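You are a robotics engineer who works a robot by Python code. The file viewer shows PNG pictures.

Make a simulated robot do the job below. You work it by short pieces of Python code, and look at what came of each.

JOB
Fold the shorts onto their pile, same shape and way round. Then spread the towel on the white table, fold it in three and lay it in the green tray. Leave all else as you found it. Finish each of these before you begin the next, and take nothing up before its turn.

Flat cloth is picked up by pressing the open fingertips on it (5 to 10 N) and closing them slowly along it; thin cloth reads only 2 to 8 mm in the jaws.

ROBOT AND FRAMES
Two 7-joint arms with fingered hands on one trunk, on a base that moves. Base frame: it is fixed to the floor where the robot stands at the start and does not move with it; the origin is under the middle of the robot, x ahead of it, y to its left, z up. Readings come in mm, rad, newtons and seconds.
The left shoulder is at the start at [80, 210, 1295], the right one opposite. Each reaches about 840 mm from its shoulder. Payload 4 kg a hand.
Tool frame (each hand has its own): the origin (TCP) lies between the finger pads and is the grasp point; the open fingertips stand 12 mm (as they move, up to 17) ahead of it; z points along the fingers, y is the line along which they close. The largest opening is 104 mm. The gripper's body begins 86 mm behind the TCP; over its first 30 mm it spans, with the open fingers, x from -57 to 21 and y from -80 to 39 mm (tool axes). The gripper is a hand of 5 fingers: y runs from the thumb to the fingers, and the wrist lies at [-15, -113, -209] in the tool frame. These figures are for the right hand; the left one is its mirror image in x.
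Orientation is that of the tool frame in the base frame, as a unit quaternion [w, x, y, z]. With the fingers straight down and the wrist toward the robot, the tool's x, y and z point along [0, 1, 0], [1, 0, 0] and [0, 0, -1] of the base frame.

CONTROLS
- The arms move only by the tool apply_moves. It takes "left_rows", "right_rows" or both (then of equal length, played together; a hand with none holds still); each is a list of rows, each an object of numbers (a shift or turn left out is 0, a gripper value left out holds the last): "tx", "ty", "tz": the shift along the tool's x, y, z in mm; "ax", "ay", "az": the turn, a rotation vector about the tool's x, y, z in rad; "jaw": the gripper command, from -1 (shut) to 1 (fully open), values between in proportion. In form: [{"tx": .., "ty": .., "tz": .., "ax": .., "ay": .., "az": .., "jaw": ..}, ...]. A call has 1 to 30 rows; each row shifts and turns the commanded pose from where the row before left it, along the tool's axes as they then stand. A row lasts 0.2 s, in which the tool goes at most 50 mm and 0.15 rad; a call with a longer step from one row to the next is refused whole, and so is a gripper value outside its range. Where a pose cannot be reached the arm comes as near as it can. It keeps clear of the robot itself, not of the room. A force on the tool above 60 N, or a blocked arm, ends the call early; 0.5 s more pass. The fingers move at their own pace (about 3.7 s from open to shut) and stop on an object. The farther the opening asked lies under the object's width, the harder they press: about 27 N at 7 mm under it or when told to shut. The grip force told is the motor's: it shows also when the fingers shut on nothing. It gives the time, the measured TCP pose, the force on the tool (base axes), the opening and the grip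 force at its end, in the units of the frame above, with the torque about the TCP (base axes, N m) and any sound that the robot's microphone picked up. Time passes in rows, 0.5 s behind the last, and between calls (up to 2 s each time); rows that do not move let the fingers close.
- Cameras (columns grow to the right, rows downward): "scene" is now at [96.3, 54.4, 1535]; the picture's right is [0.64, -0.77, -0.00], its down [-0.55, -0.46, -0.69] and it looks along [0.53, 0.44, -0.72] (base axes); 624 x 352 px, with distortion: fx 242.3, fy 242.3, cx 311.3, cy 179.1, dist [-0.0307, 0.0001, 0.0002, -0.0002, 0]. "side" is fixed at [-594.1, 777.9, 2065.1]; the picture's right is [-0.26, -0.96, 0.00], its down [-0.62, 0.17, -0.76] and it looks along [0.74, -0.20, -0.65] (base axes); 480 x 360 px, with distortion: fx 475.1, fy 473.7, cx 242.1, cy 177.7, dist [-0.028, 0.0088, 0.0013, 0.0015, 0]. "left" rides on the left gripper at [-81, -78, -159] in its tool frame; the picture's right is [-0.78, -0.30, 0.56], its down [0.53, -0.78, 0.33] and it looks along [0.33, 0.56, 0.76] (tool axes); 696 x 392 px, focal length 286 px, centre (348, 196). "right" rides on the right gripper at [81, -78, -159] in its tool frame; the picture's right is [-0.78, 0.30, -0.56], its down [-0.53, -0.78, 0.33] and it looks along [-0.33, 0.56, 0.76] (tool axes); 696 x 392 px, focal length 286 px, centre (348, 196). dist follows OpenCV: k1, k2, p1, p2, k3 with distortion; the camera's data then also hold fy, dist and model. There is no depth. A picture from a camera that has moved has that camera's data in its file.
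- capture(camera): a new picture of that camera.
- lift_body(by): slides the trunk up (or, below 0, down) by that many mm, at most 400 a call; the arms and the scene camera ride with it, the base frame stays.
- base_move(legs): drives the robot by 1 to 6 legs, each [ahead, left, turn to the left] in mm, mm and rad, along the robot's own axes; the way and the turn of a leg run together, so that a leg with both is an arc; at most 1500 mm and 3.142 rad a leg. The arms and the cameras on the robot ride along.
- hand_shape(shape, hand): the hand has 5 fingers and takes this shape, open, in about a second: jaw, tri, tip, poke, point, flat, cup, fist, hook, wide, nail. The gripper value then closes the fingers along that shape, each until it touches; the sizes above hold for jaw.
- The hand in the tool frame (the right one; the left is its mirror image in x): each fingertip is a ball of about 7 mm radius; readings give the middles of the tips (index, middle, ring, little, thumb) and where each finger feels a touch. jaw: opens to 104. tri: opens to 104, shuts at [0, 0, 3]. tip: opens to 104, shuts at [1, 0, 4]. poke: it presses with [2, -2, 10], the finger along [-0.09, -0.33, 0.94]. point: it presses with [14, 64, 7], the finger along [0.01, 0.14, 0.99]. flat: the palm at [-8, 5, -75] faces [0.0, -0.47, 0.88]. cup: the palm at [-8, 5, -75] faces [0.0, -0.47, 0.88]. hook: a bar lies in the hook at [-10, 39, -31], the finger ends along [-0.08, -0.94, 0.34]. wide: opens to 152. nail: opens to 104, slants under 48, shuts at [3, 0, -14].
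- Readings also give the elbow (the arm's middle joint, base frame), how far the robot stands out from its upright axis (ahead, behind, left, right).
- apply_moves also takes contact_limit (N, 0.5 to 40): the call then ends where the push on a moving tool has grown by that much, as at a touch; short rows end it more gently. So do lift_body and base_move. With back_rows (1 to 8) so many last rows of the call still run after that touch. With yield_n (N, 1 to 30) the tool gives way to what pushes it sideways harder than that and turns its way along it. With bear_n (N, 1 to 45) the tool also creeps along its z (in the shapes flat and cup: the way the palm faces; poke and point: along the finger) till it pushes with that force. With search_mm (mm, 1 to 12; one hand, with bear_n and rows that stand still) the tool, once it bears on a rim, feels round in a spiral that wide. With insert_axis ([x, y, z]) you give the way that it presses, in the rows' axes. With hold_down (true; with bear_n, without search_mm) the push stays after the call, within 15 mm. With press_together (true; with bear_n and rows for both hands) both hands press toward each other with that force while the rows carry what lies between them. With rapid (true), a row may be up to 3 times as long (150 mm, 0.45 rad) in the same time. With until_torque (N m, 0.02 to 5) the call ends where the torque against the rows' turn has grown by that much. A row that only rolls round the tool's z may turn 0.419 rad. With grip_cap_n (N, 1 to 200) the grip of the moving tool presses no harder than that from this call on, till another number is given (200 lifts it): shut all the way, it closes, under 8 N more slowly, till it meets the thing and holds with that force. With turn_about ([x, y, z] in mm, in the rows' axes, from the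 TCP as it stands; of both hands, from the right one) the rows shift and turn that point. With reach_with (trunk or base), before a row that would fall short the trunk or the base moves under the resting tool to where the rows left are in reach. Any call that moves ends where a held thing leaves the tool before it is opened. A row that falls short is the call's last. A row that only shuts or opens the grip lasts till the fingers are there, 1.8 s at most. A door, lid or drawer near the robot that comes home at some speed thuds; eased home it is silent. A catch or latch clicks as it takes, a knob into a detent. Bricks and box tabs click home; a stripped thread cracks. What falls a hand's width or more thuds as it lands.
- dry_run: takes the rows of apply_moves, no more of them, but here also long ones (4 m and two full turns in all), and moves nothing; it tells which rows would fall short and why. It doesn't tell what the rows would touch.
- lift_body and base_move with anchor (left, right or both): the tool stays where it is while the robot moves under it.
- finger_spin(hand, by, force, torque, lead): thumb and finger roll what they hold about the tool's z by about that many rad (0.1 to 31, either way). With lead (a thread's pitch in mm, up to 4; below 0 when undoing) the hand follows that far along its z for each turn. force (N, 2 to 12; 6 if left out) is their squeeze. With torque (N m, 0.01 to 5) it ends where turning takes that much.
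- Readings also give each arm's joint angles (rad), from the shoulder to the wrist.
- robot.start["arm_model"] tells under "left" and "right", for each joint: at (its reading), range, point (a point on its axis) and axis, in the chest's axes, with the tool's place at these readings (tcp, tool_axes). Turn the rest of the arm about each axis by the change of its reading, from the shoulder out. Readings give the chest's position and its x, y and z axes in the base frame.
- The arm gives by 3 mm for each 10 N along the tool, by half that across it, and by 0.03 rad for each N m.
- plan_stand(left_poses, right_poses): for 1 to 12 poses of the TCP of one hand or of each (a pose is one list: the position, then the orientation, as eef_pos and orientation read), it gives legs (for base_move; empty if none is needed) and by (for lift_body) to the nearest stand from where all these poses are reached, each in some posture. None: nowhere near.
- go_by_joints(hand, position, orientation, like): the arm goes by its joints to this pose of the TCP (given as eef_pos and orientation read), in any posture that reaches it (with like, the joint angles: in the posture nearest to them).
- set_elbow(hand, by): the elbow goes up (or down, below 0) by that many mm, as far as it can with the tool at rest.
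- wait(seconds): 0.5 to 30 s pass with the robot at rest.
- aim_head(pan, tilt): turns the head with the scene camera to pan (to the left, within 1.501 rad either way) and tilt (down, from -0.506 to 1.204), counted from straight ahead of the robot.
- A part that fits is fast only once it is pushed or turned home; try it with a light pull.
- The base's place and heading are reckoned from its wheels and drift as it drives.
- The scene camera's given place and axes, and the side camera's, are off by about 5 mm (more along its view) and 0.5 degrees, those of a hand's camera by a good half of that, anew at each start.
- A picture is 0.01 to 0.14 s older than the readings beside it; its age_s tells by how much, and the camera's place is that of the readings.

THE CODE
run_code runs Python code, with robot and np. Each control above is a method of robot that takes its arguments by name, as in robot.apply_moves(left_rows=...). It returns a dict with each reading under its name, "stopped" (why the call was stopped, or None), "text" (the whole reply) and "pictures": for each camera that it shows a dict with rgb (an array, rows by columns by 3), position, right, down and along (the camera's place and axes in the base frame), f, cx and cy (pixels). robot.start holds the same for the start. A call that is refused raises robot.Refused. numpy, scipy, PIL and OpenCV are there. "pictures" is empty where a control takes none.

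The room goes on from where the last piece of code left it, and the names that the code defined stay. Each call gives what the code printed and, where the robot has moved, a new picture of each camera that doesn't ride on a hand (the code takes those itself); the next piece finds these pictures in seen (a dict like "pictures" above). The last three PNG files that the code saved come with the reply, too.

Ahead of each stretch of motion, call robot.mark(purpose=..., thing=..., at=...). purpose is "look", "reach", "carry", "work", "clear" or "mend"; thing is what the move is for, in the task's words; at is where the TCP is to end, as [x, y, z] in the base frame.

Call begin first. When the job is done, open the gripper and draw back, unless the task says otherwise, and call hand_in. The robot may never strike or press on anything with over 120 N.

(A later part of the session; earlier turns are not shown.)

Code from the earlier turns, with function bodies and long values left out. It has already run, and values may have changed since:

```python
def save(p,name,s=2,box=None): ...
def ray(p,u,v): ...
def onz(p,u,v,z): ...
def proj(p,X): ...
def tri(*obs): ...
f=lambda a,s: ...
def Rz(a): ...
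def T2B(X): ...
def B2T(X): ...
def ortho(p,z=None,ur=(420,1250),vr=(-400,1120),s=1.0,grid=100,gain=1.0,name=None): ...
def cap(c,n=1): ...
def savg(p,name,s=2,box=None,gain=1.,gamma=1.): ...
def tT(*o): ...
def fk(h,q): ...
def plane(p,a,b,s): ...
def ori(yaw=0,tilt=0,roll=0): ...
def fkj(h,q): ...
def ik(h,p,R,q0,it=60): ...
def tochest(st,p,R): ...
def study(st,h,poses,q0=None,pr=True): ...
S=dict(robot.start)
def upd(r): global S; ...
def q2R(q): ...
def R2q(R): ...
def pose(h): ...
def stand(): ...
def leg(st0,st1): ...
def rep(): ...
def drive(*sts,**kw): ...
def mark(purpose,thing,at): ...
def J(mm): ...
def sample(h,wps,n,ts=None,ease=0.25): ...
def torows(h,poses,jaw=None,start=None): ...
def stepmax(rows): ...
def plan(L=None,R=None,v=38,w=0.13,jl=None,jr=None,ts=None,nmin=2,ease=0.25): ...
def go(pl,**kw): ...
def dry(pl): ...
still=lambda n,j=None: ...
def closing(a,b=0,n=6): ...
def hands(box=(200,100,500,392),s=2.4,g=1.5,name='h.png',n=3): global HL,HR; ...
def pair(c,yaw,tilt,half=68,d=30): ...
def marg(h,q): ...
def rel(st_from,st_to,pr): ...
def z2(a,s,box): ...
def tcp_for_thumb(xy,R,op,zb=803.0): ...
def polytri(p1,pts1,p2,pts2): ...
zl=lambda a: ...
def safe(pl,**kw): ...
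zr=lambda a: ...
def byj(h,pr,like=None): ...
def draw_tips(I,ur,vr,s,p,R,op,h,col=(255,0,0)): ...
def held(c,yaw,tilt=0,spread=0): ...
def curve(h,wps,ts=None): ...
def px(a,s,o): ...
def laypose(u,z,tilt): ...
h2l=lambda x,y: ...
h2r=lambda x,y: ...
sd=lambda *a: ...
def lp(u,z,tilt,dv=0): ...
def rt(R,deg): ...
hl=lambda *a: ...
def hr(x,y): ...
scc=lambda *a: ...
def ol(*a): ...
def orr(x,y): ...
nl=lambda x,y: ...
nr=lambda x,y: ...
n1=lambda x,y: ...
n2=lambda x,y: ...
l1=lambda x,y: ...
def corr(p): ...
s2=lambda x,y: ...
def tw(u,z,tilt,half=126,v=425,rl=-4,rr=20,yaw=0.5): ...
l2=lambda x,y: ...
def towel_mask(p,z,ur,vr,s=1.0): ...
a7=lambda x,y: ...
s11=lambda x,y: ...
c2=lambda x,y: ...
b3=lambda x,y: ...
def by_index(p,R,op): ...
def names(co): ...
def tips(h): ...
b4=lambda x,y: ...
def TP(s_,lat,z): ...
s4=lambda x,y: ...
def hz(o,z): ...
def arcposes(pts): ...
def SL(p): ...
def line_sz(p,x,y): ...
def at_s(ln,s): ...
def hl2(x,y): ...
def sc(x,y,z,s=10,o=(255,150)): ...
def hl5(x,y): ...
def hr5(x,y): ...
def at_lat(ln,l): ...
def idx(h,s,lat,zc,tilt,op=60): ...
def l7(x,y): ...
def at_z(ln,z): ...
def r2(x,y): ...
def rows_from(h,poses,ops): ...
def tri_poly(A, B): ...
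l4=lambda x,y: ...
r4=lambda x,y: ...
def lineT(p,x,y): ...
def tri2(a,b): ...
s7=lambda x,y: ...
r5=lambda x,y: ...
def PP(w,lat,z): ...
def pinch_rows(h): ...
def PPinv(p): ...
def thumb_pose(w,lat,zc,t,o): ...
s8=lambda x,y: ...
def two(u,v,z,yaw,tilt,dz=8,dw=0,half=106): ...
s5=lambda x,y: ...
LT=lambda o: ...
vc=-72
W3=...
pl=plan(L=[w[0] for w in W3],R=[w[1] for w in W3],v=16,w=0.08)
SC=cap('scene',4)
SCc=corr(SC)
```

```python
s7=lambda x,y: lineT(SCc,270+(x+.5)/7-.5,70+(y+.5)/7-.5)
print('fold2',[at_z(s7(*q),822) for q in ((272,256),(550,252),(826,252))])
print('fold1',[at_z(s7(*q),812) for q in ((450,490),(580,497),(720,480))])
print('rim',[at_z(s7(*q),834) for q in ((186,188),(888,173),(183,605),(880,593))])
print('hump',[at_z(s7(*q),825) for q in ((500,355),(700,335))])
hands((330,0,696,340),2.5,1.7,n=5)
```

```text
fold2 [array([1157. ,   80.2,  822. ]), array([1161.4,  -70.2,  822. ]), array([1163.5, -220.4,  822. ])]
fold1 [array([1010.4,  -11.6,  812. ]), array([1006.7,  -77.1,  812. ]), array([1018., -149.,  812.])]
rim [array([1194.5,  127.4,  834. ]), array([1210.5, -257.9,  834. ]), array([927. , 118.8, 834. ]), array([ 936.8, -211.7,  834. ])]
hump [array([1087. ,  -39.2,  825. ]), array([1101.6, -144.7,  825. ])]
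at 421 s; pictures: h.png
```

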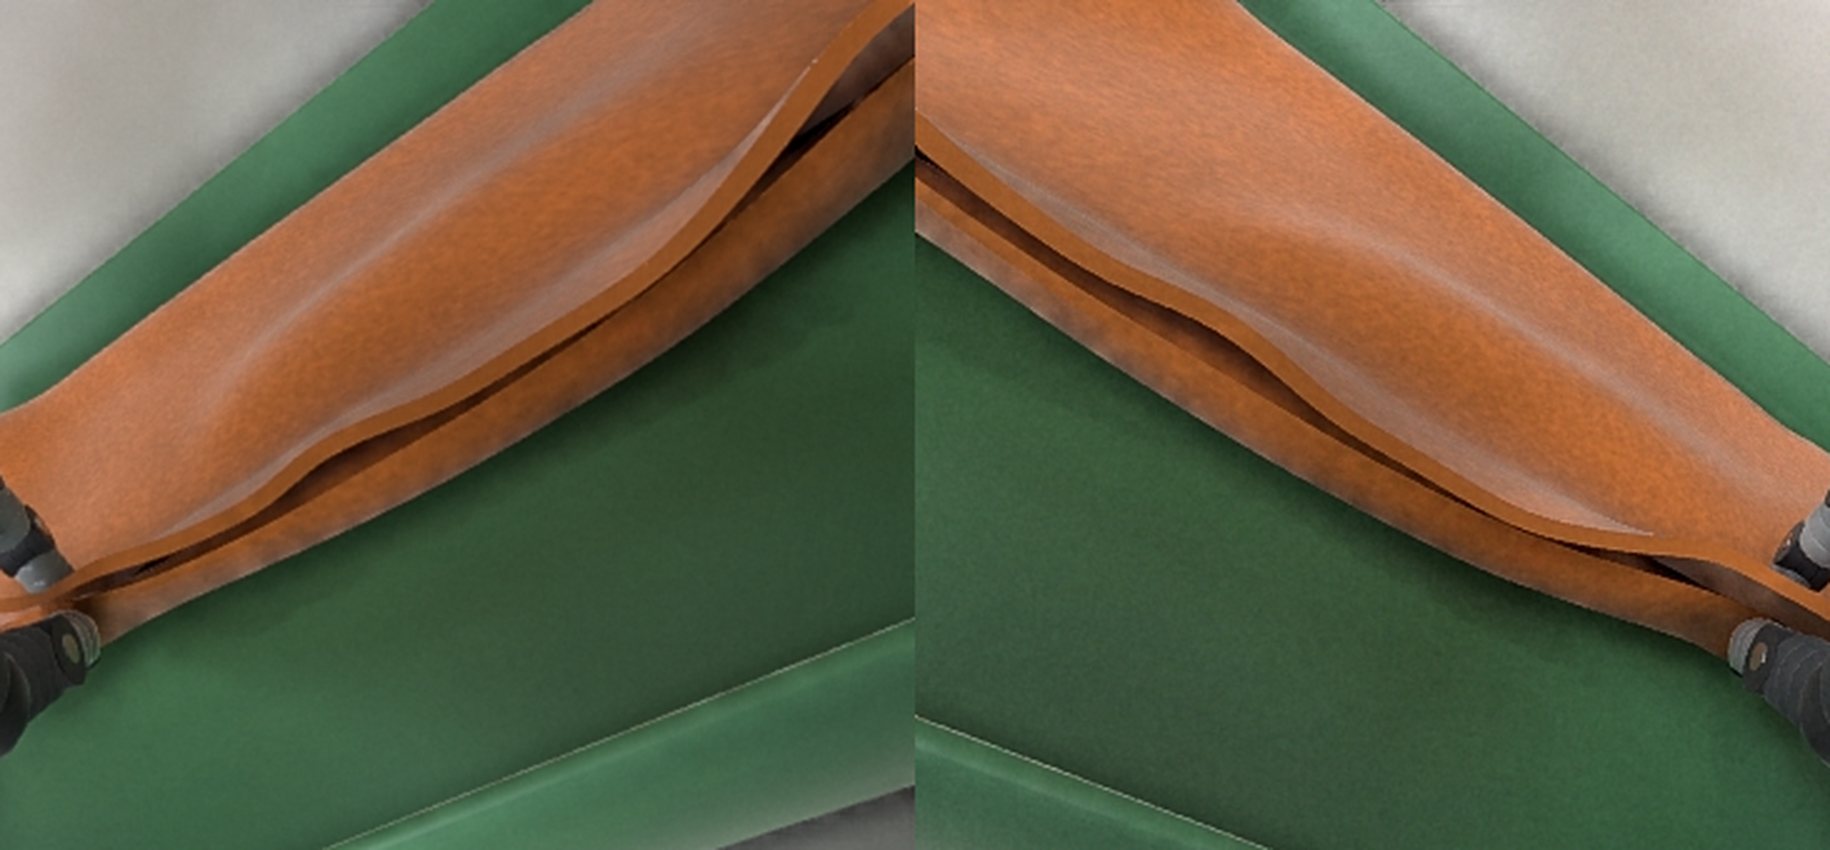

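```python
mark('clear','towel',(990,-75,850))
def release_rows(h,back):
    p,R=pose(h); th=p+R@np.array([0,-9.0,2.0]); ops=[13,18.5,24,29.5,35,39,39]; poses=[]
    for i,o in enumerate(ops):
        f=(i+1)/len(ops); Q=ori(2,24-15*f); t=th+np.array([-back*f,-back*f*0.035,5*f*f])
        poses.append((t-Q@np.array([0,-(o/2+7.5),3.0]),Q))
    return rows_from(h,poses,ops)+still(1,39)
r=robot.apply_moves(left_rows=release_rows('left',27),right_rows=release_rows('right',36)); upd(r); rep(); tips('left'); tips('right')
hands((0,0,696,392),1.3,1.4)
```

```text
t 422.5 stopped None stand [4.0720e+02 6.5900e+01 6.0000e-01 1.2953e+03]
left [996.7  32.8 840.6] z [ 0.16  0.01 -0.99] y [0.99 0.04 0.16] F [-0.8 -0.9  0.4] open 38.7 grip 0.0 elb [ 635.  254. 1035.] q [-0.25  0.58 -0.62  1.   -0.35 -0.98  1.03]
right [1004.8 -183.4  840.6] z [ 0.16  0.01 -0.99] y [0.99 0.03 0.16] F [0.1 0.6 0.4] open 37.4 grip 0.0 elb [ 561. -165. 1004.] q [ 0.29  0.32 -0.16  1.28  0.21 -0.8  -0.22]
[array([1025.,   34.,  842.]), array([986.,  40., 888.]), array([980.,  56., 896.]), array([977.,  68., 900.]), array([970.,  32., 834.])]
[array([1032., -183.,  841.]), array([ 993., -192.,  886.]), array([ 989., -209.,  892.]), array([ 989., -220.,  901.]), array([ 980., -185.,  833.])]
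at 423 s; pictures: scene, side, h.png
```

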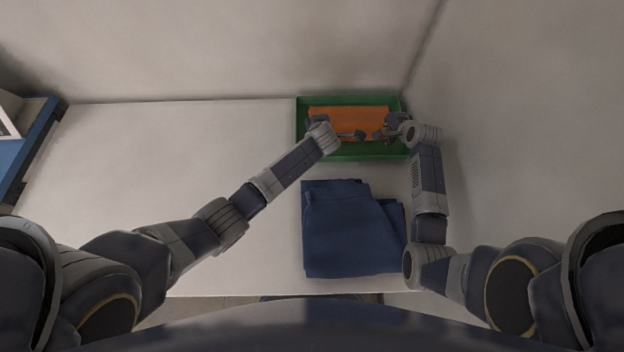

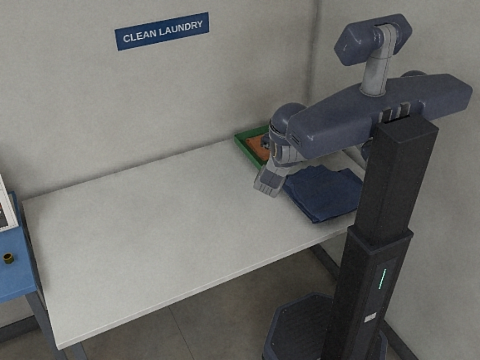

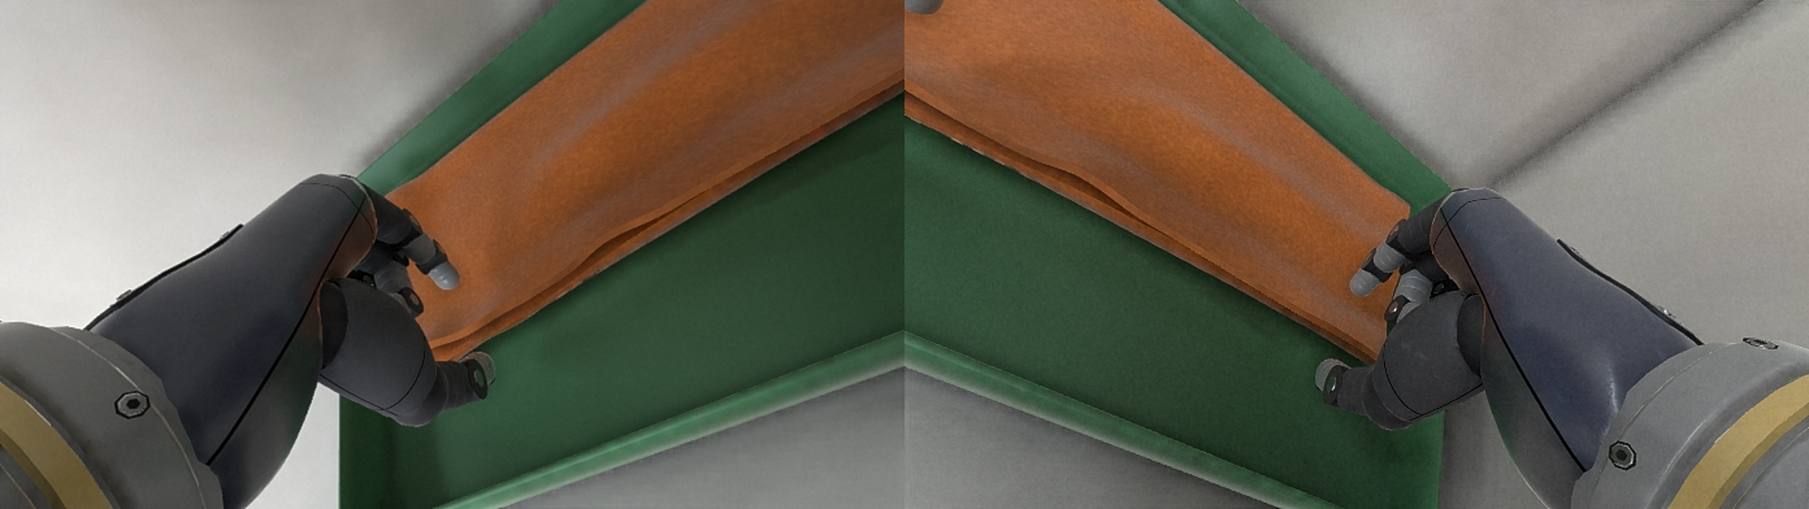

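```python
mark('clear','towel',(850,30,1030))
pl=plan(L=[((993,42,900),ori(2,9)),((940,130,990),ori(2,10)),((850,250,1030),ori(2,12))],R=[((1000,-182,900),ori(2,9)),((950,-176,990),ori(2,10)),((850,-170,1030),ori(2,12))],v=28,jl=lambda n:list(np.minimum(100,39+6*np.arange(1,n+1))),jr=lambda n:list(np.minimum(100,39+6*np.arange(1,n+1))))
safe(pl); rep(); print(S.get('stands out'))
hands((0,0,696,392),1.3,1.4)
SC=cap('scene',8); SCc=corr(SC); savg(SC,'sc.png',6,(270,75,450,295),1.6)
```

```text
t 427.1 stopped None stand [4.0720e+02 6.5900e+01 6.0000e-01 1.2953e+03]
left [ 849.9  251.1 1028. ] z [ 0.21  0.   -0.98] y [0.98 0.03 0.21] F [-0.4 -1.2  1.4] open 94.0 grip 0.0 elb [484. 285. 995.] q [ 0.29  0.06 -0.39  2.24 -0.07 -1.45  0.11]
right [ 850.2 -171.1 1029.4] z [ 0.21  0.01 -0.98] y [0.98 0.04 0.21] F [0.4 0.3 0. ] open 96.6 grip 0.1 elb [ 492. -145.  995.] q [ 0.35  0.08 -0.1   2.23  0.21 -1.48 -0.2 ]
[510.0, 270.0, 290.0, 300.0]
at 428 s; pictures: scene, side, h.png, sc.png
```

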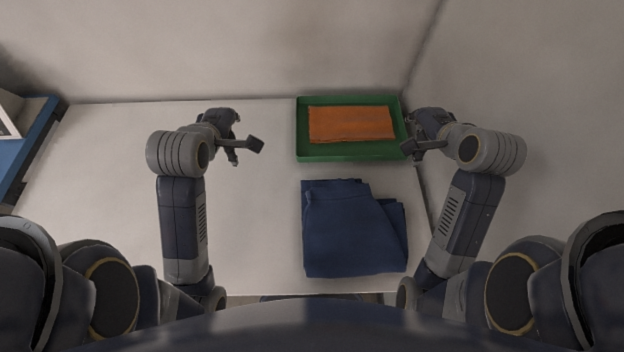

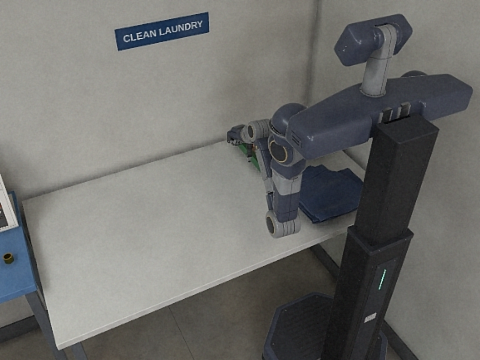

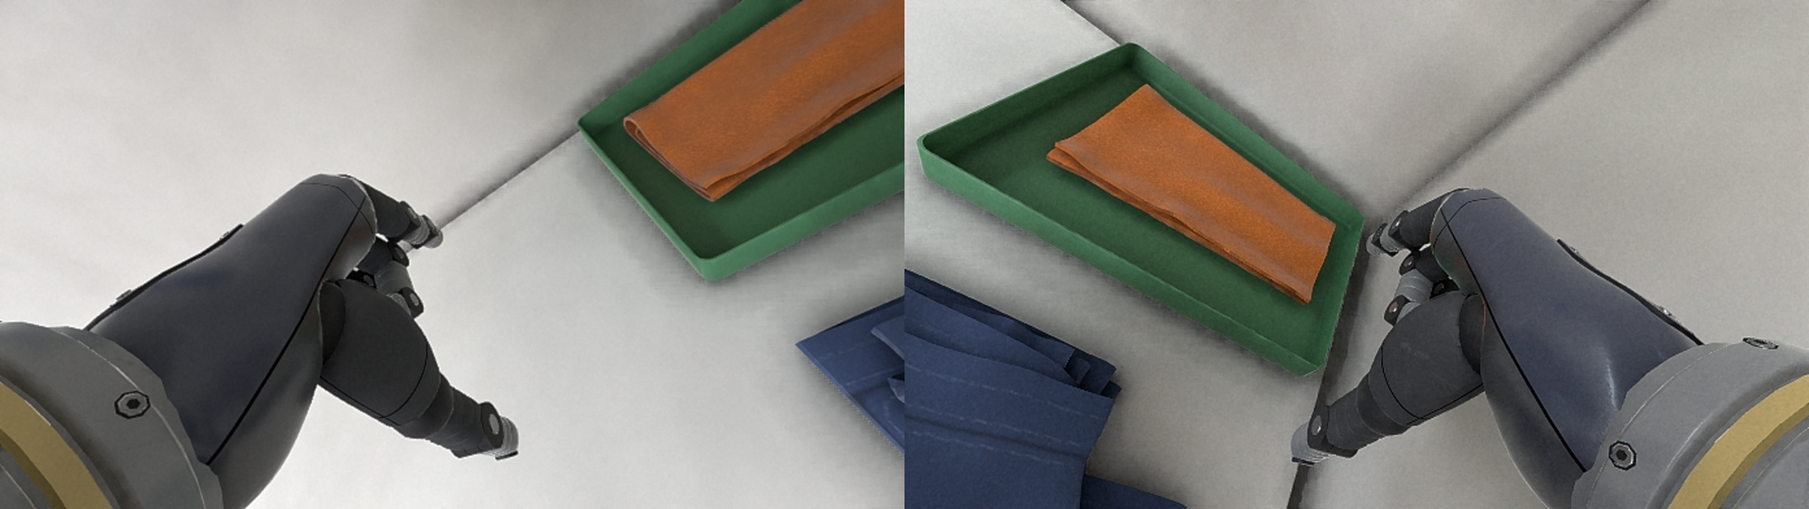

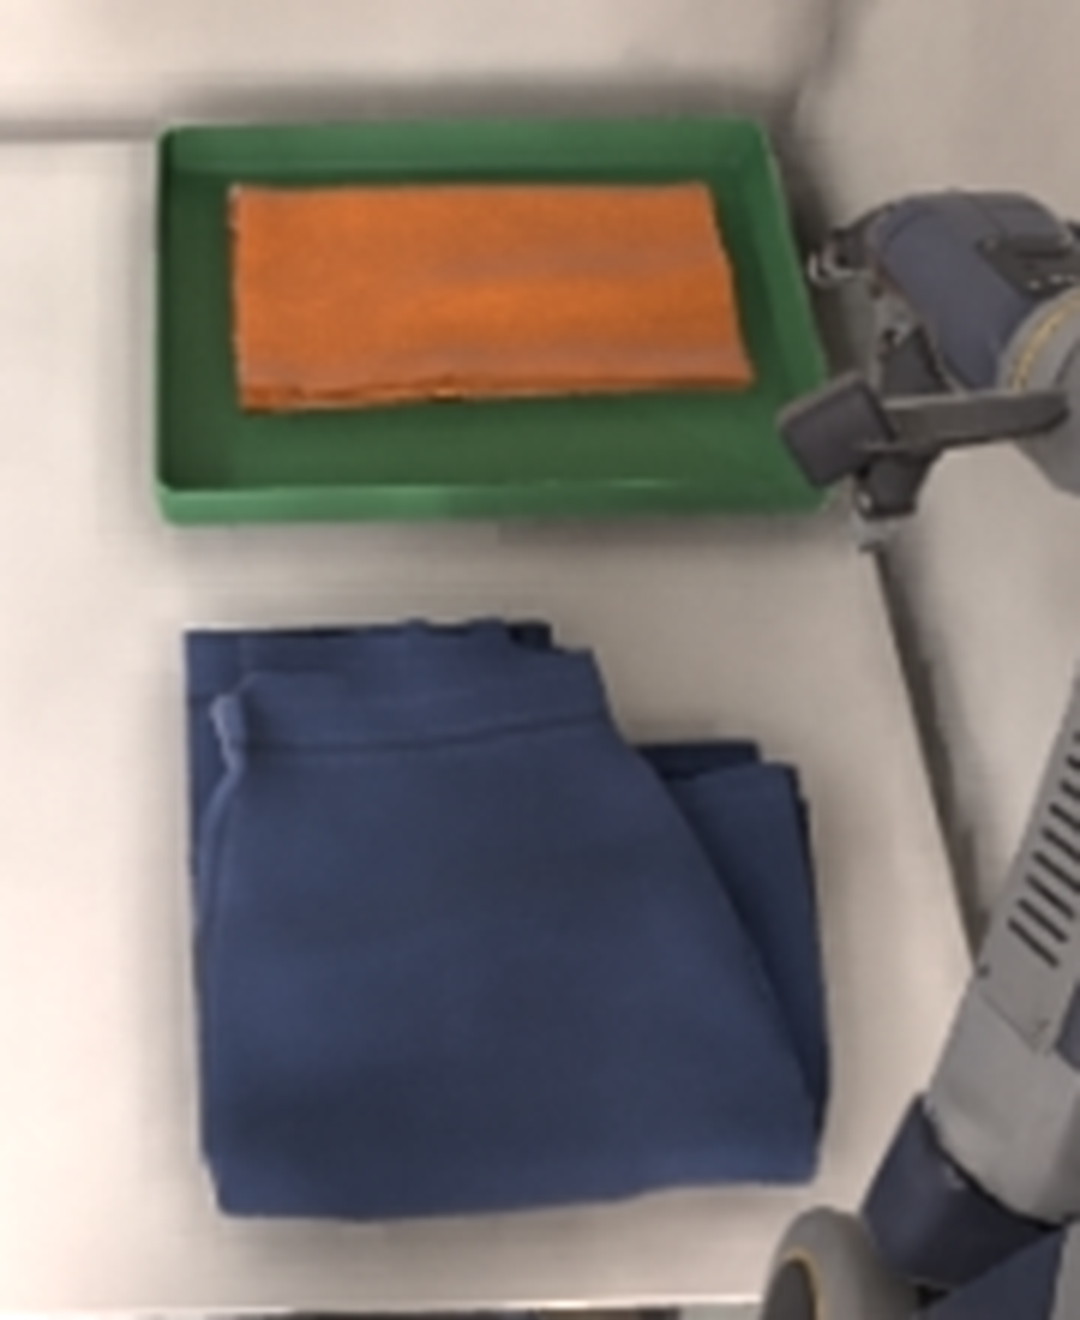

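```python
s6=lambda x,y: lineT(SCc,270+(x+.5)/6-.5,75+(y+.5)/6-.5)
C=[at_z(s6(*q),z) for q,z in (((233,187),822),((708,183),822),((752,385),812),((244,410),812))]
print(C,[round(np.linalg.norm((C[i]-C[(i+1)%4])[:2])) for i in range(4)])
print('rim',[at_z(s6(*q),834) for q in ((160,130),(762,121),(158,488))])
HL=cap('left',8); savg(HL,'l.png',6,(440,20,696,200),1.6)
```

```text
[array([1159. ,   80.8,  822. ]), array([1166.1, -220.7,  822. ]), array([1016.2, -229.1,  812. ]), array([995. ,  72.2, 812. ])] [302, 150, 302, 164]
rim [array([1195.5,  127.6,  834. ]), array([1208.4, -258.1,  834. ]), array([926.9, 118.7, 834. ])]
at 430 s; pictures: l.png
```

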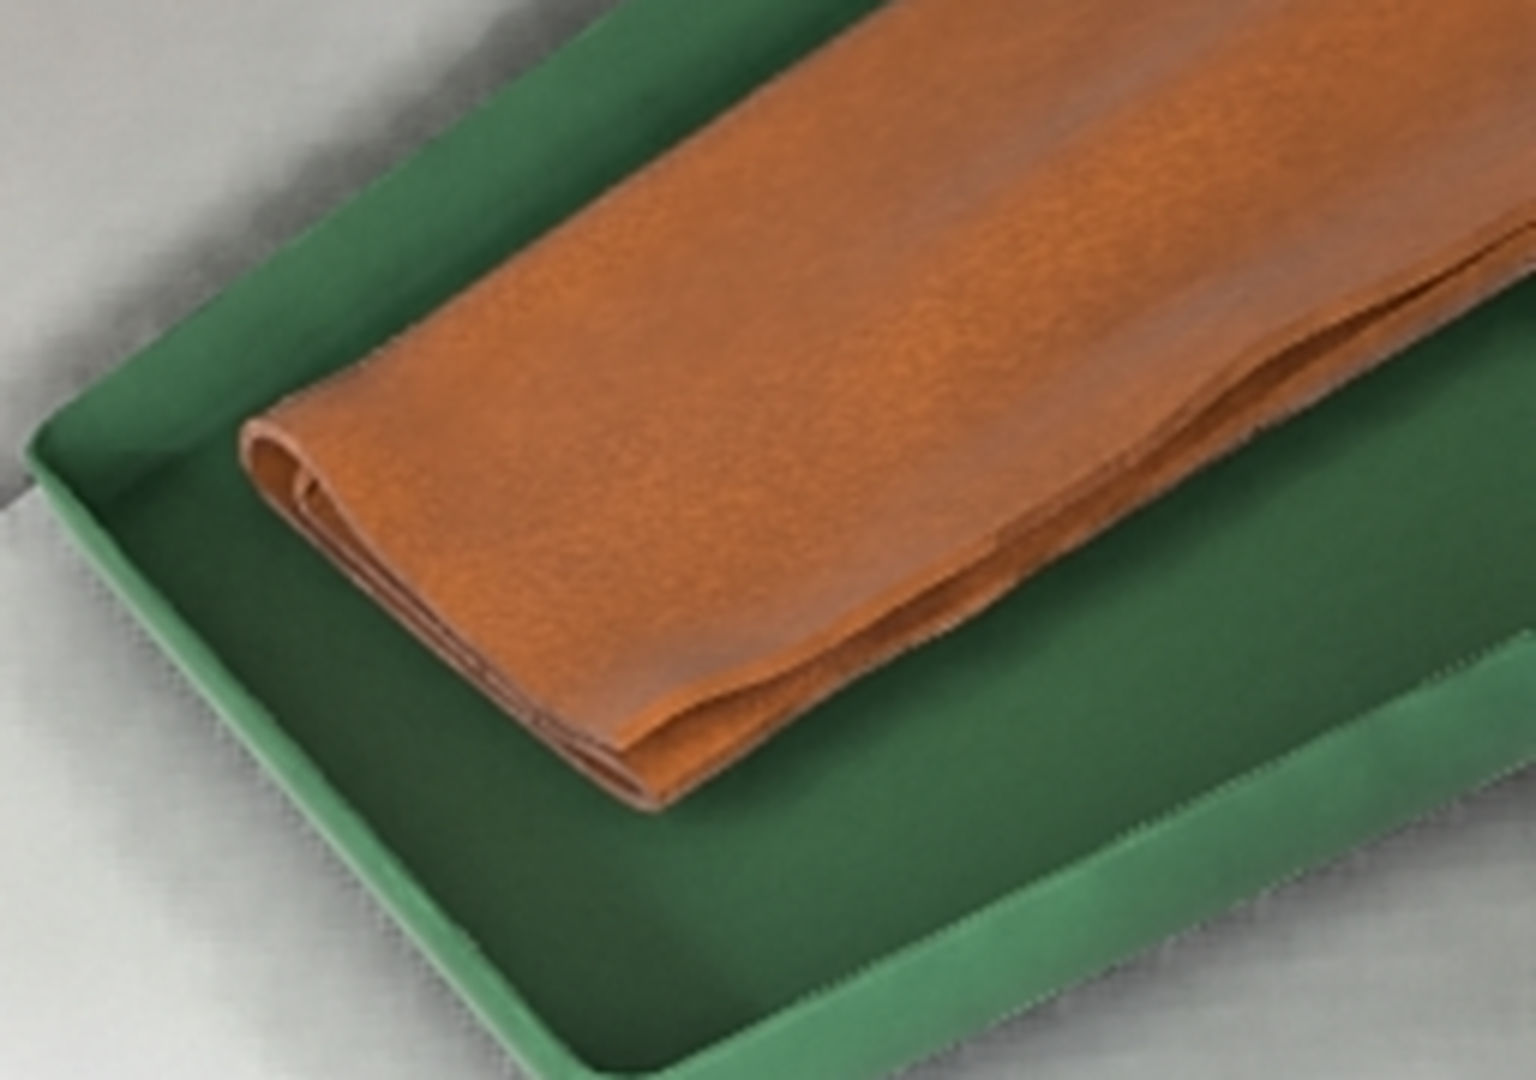

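```python
HL=cap('left',16); savg(HL,'l.png',14,(470,75,570,165),1.9)
HR=cap('right',8); savg(HR,'r.png',5,(90,50,350,250),1.5)
```

```text
at 433 s; pictures: l.png, r.png
```

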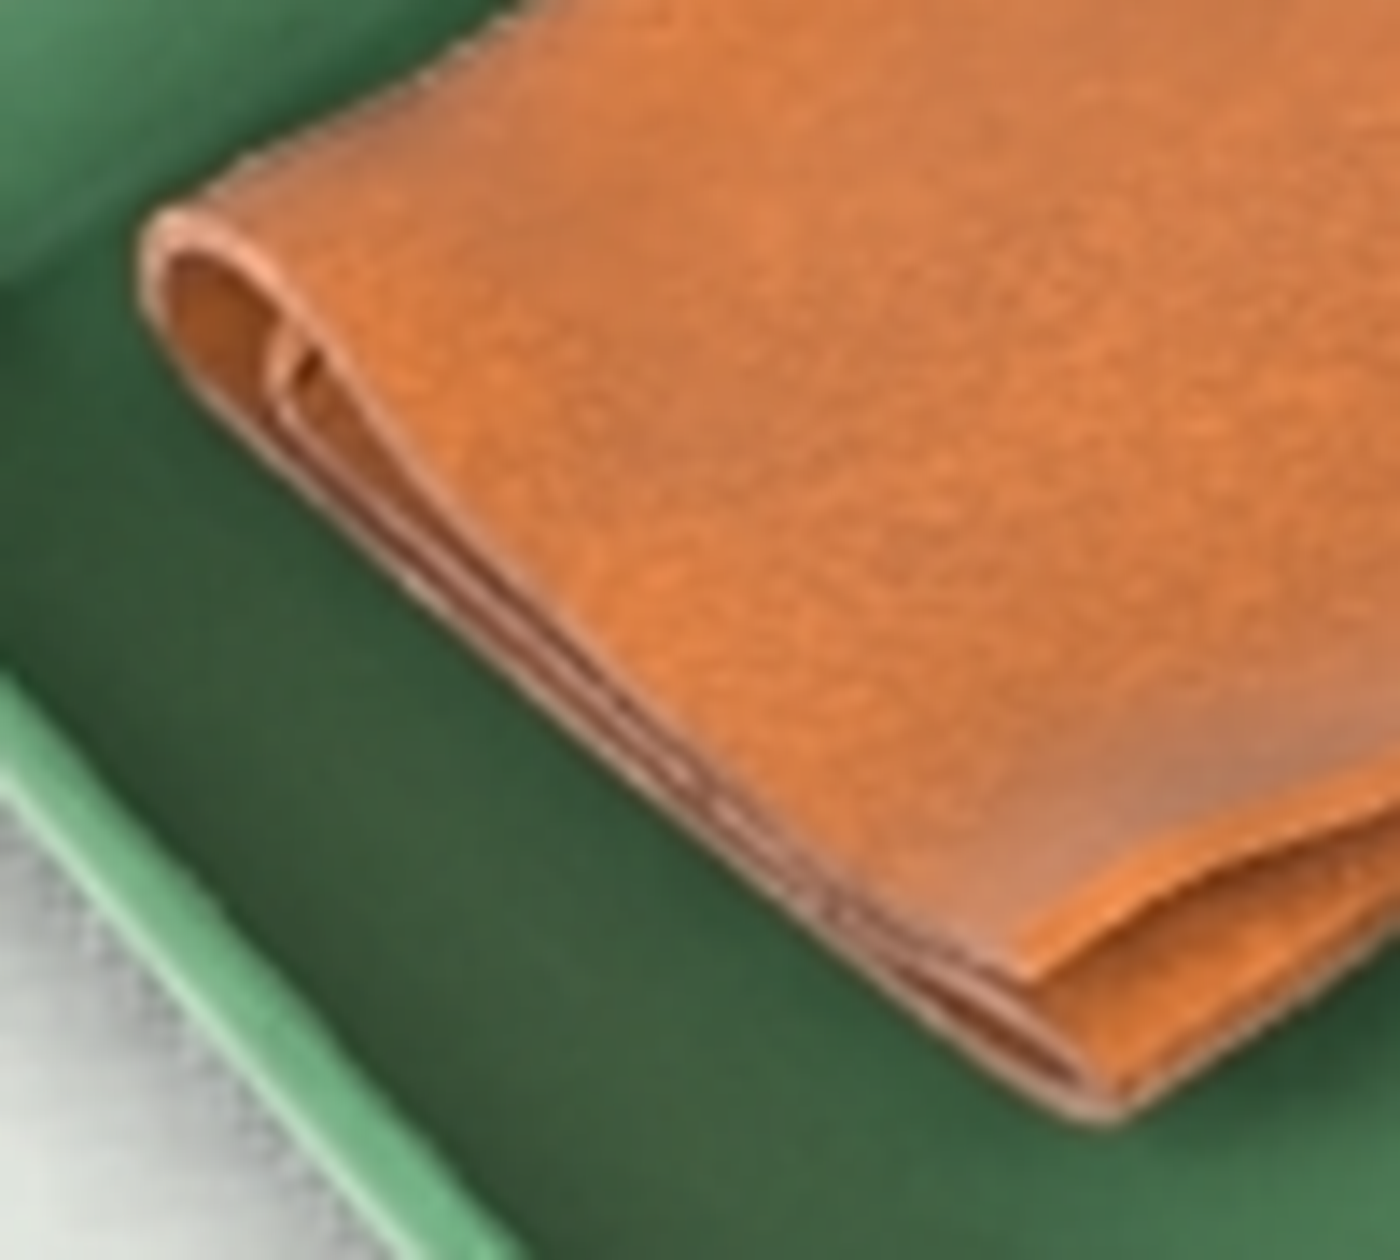

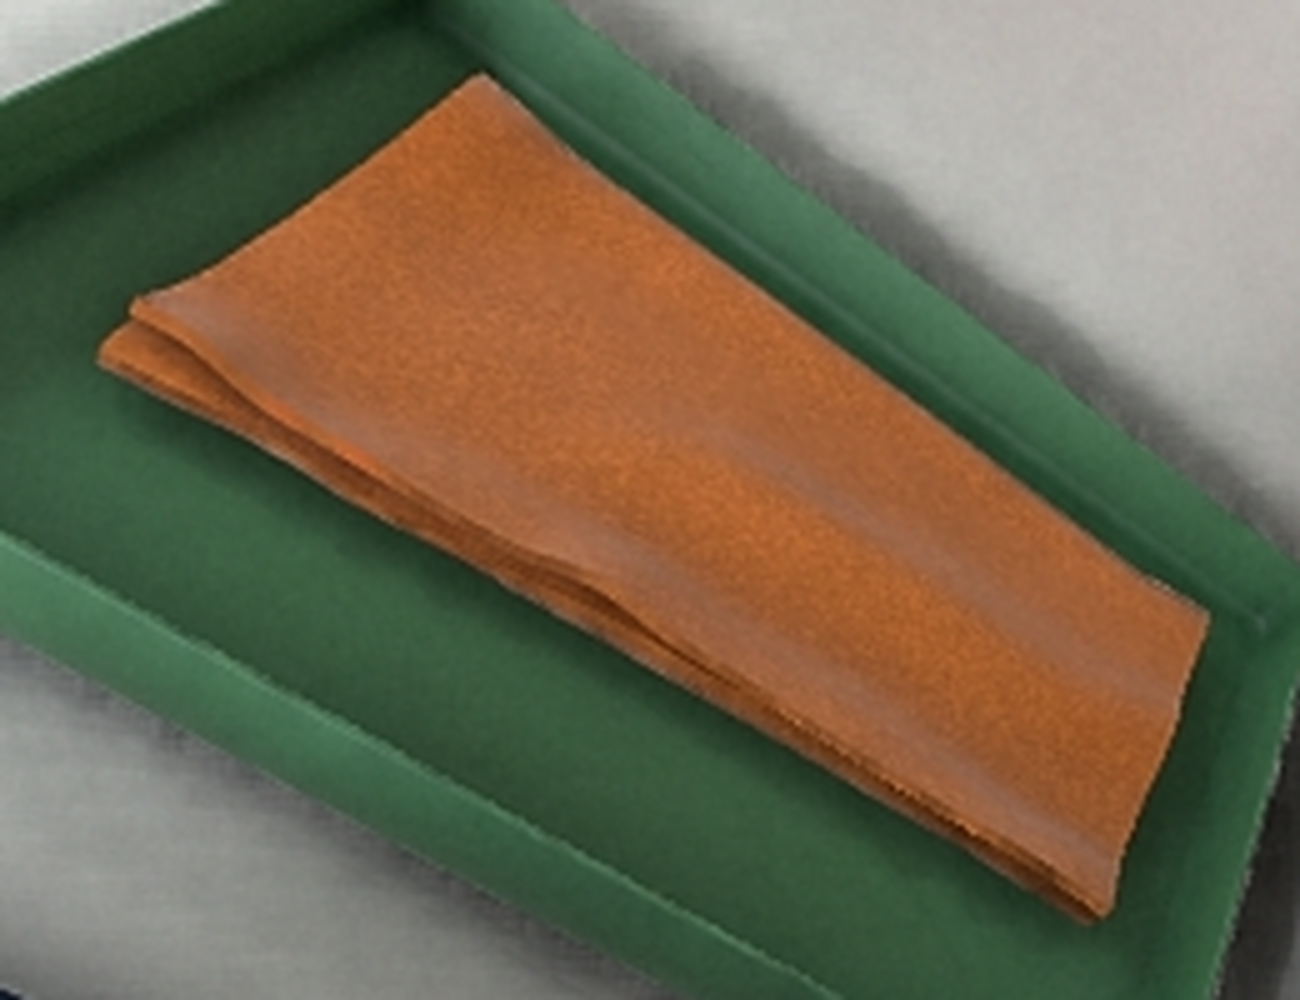

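Request:
hand_in()

```text
Handed in.
```

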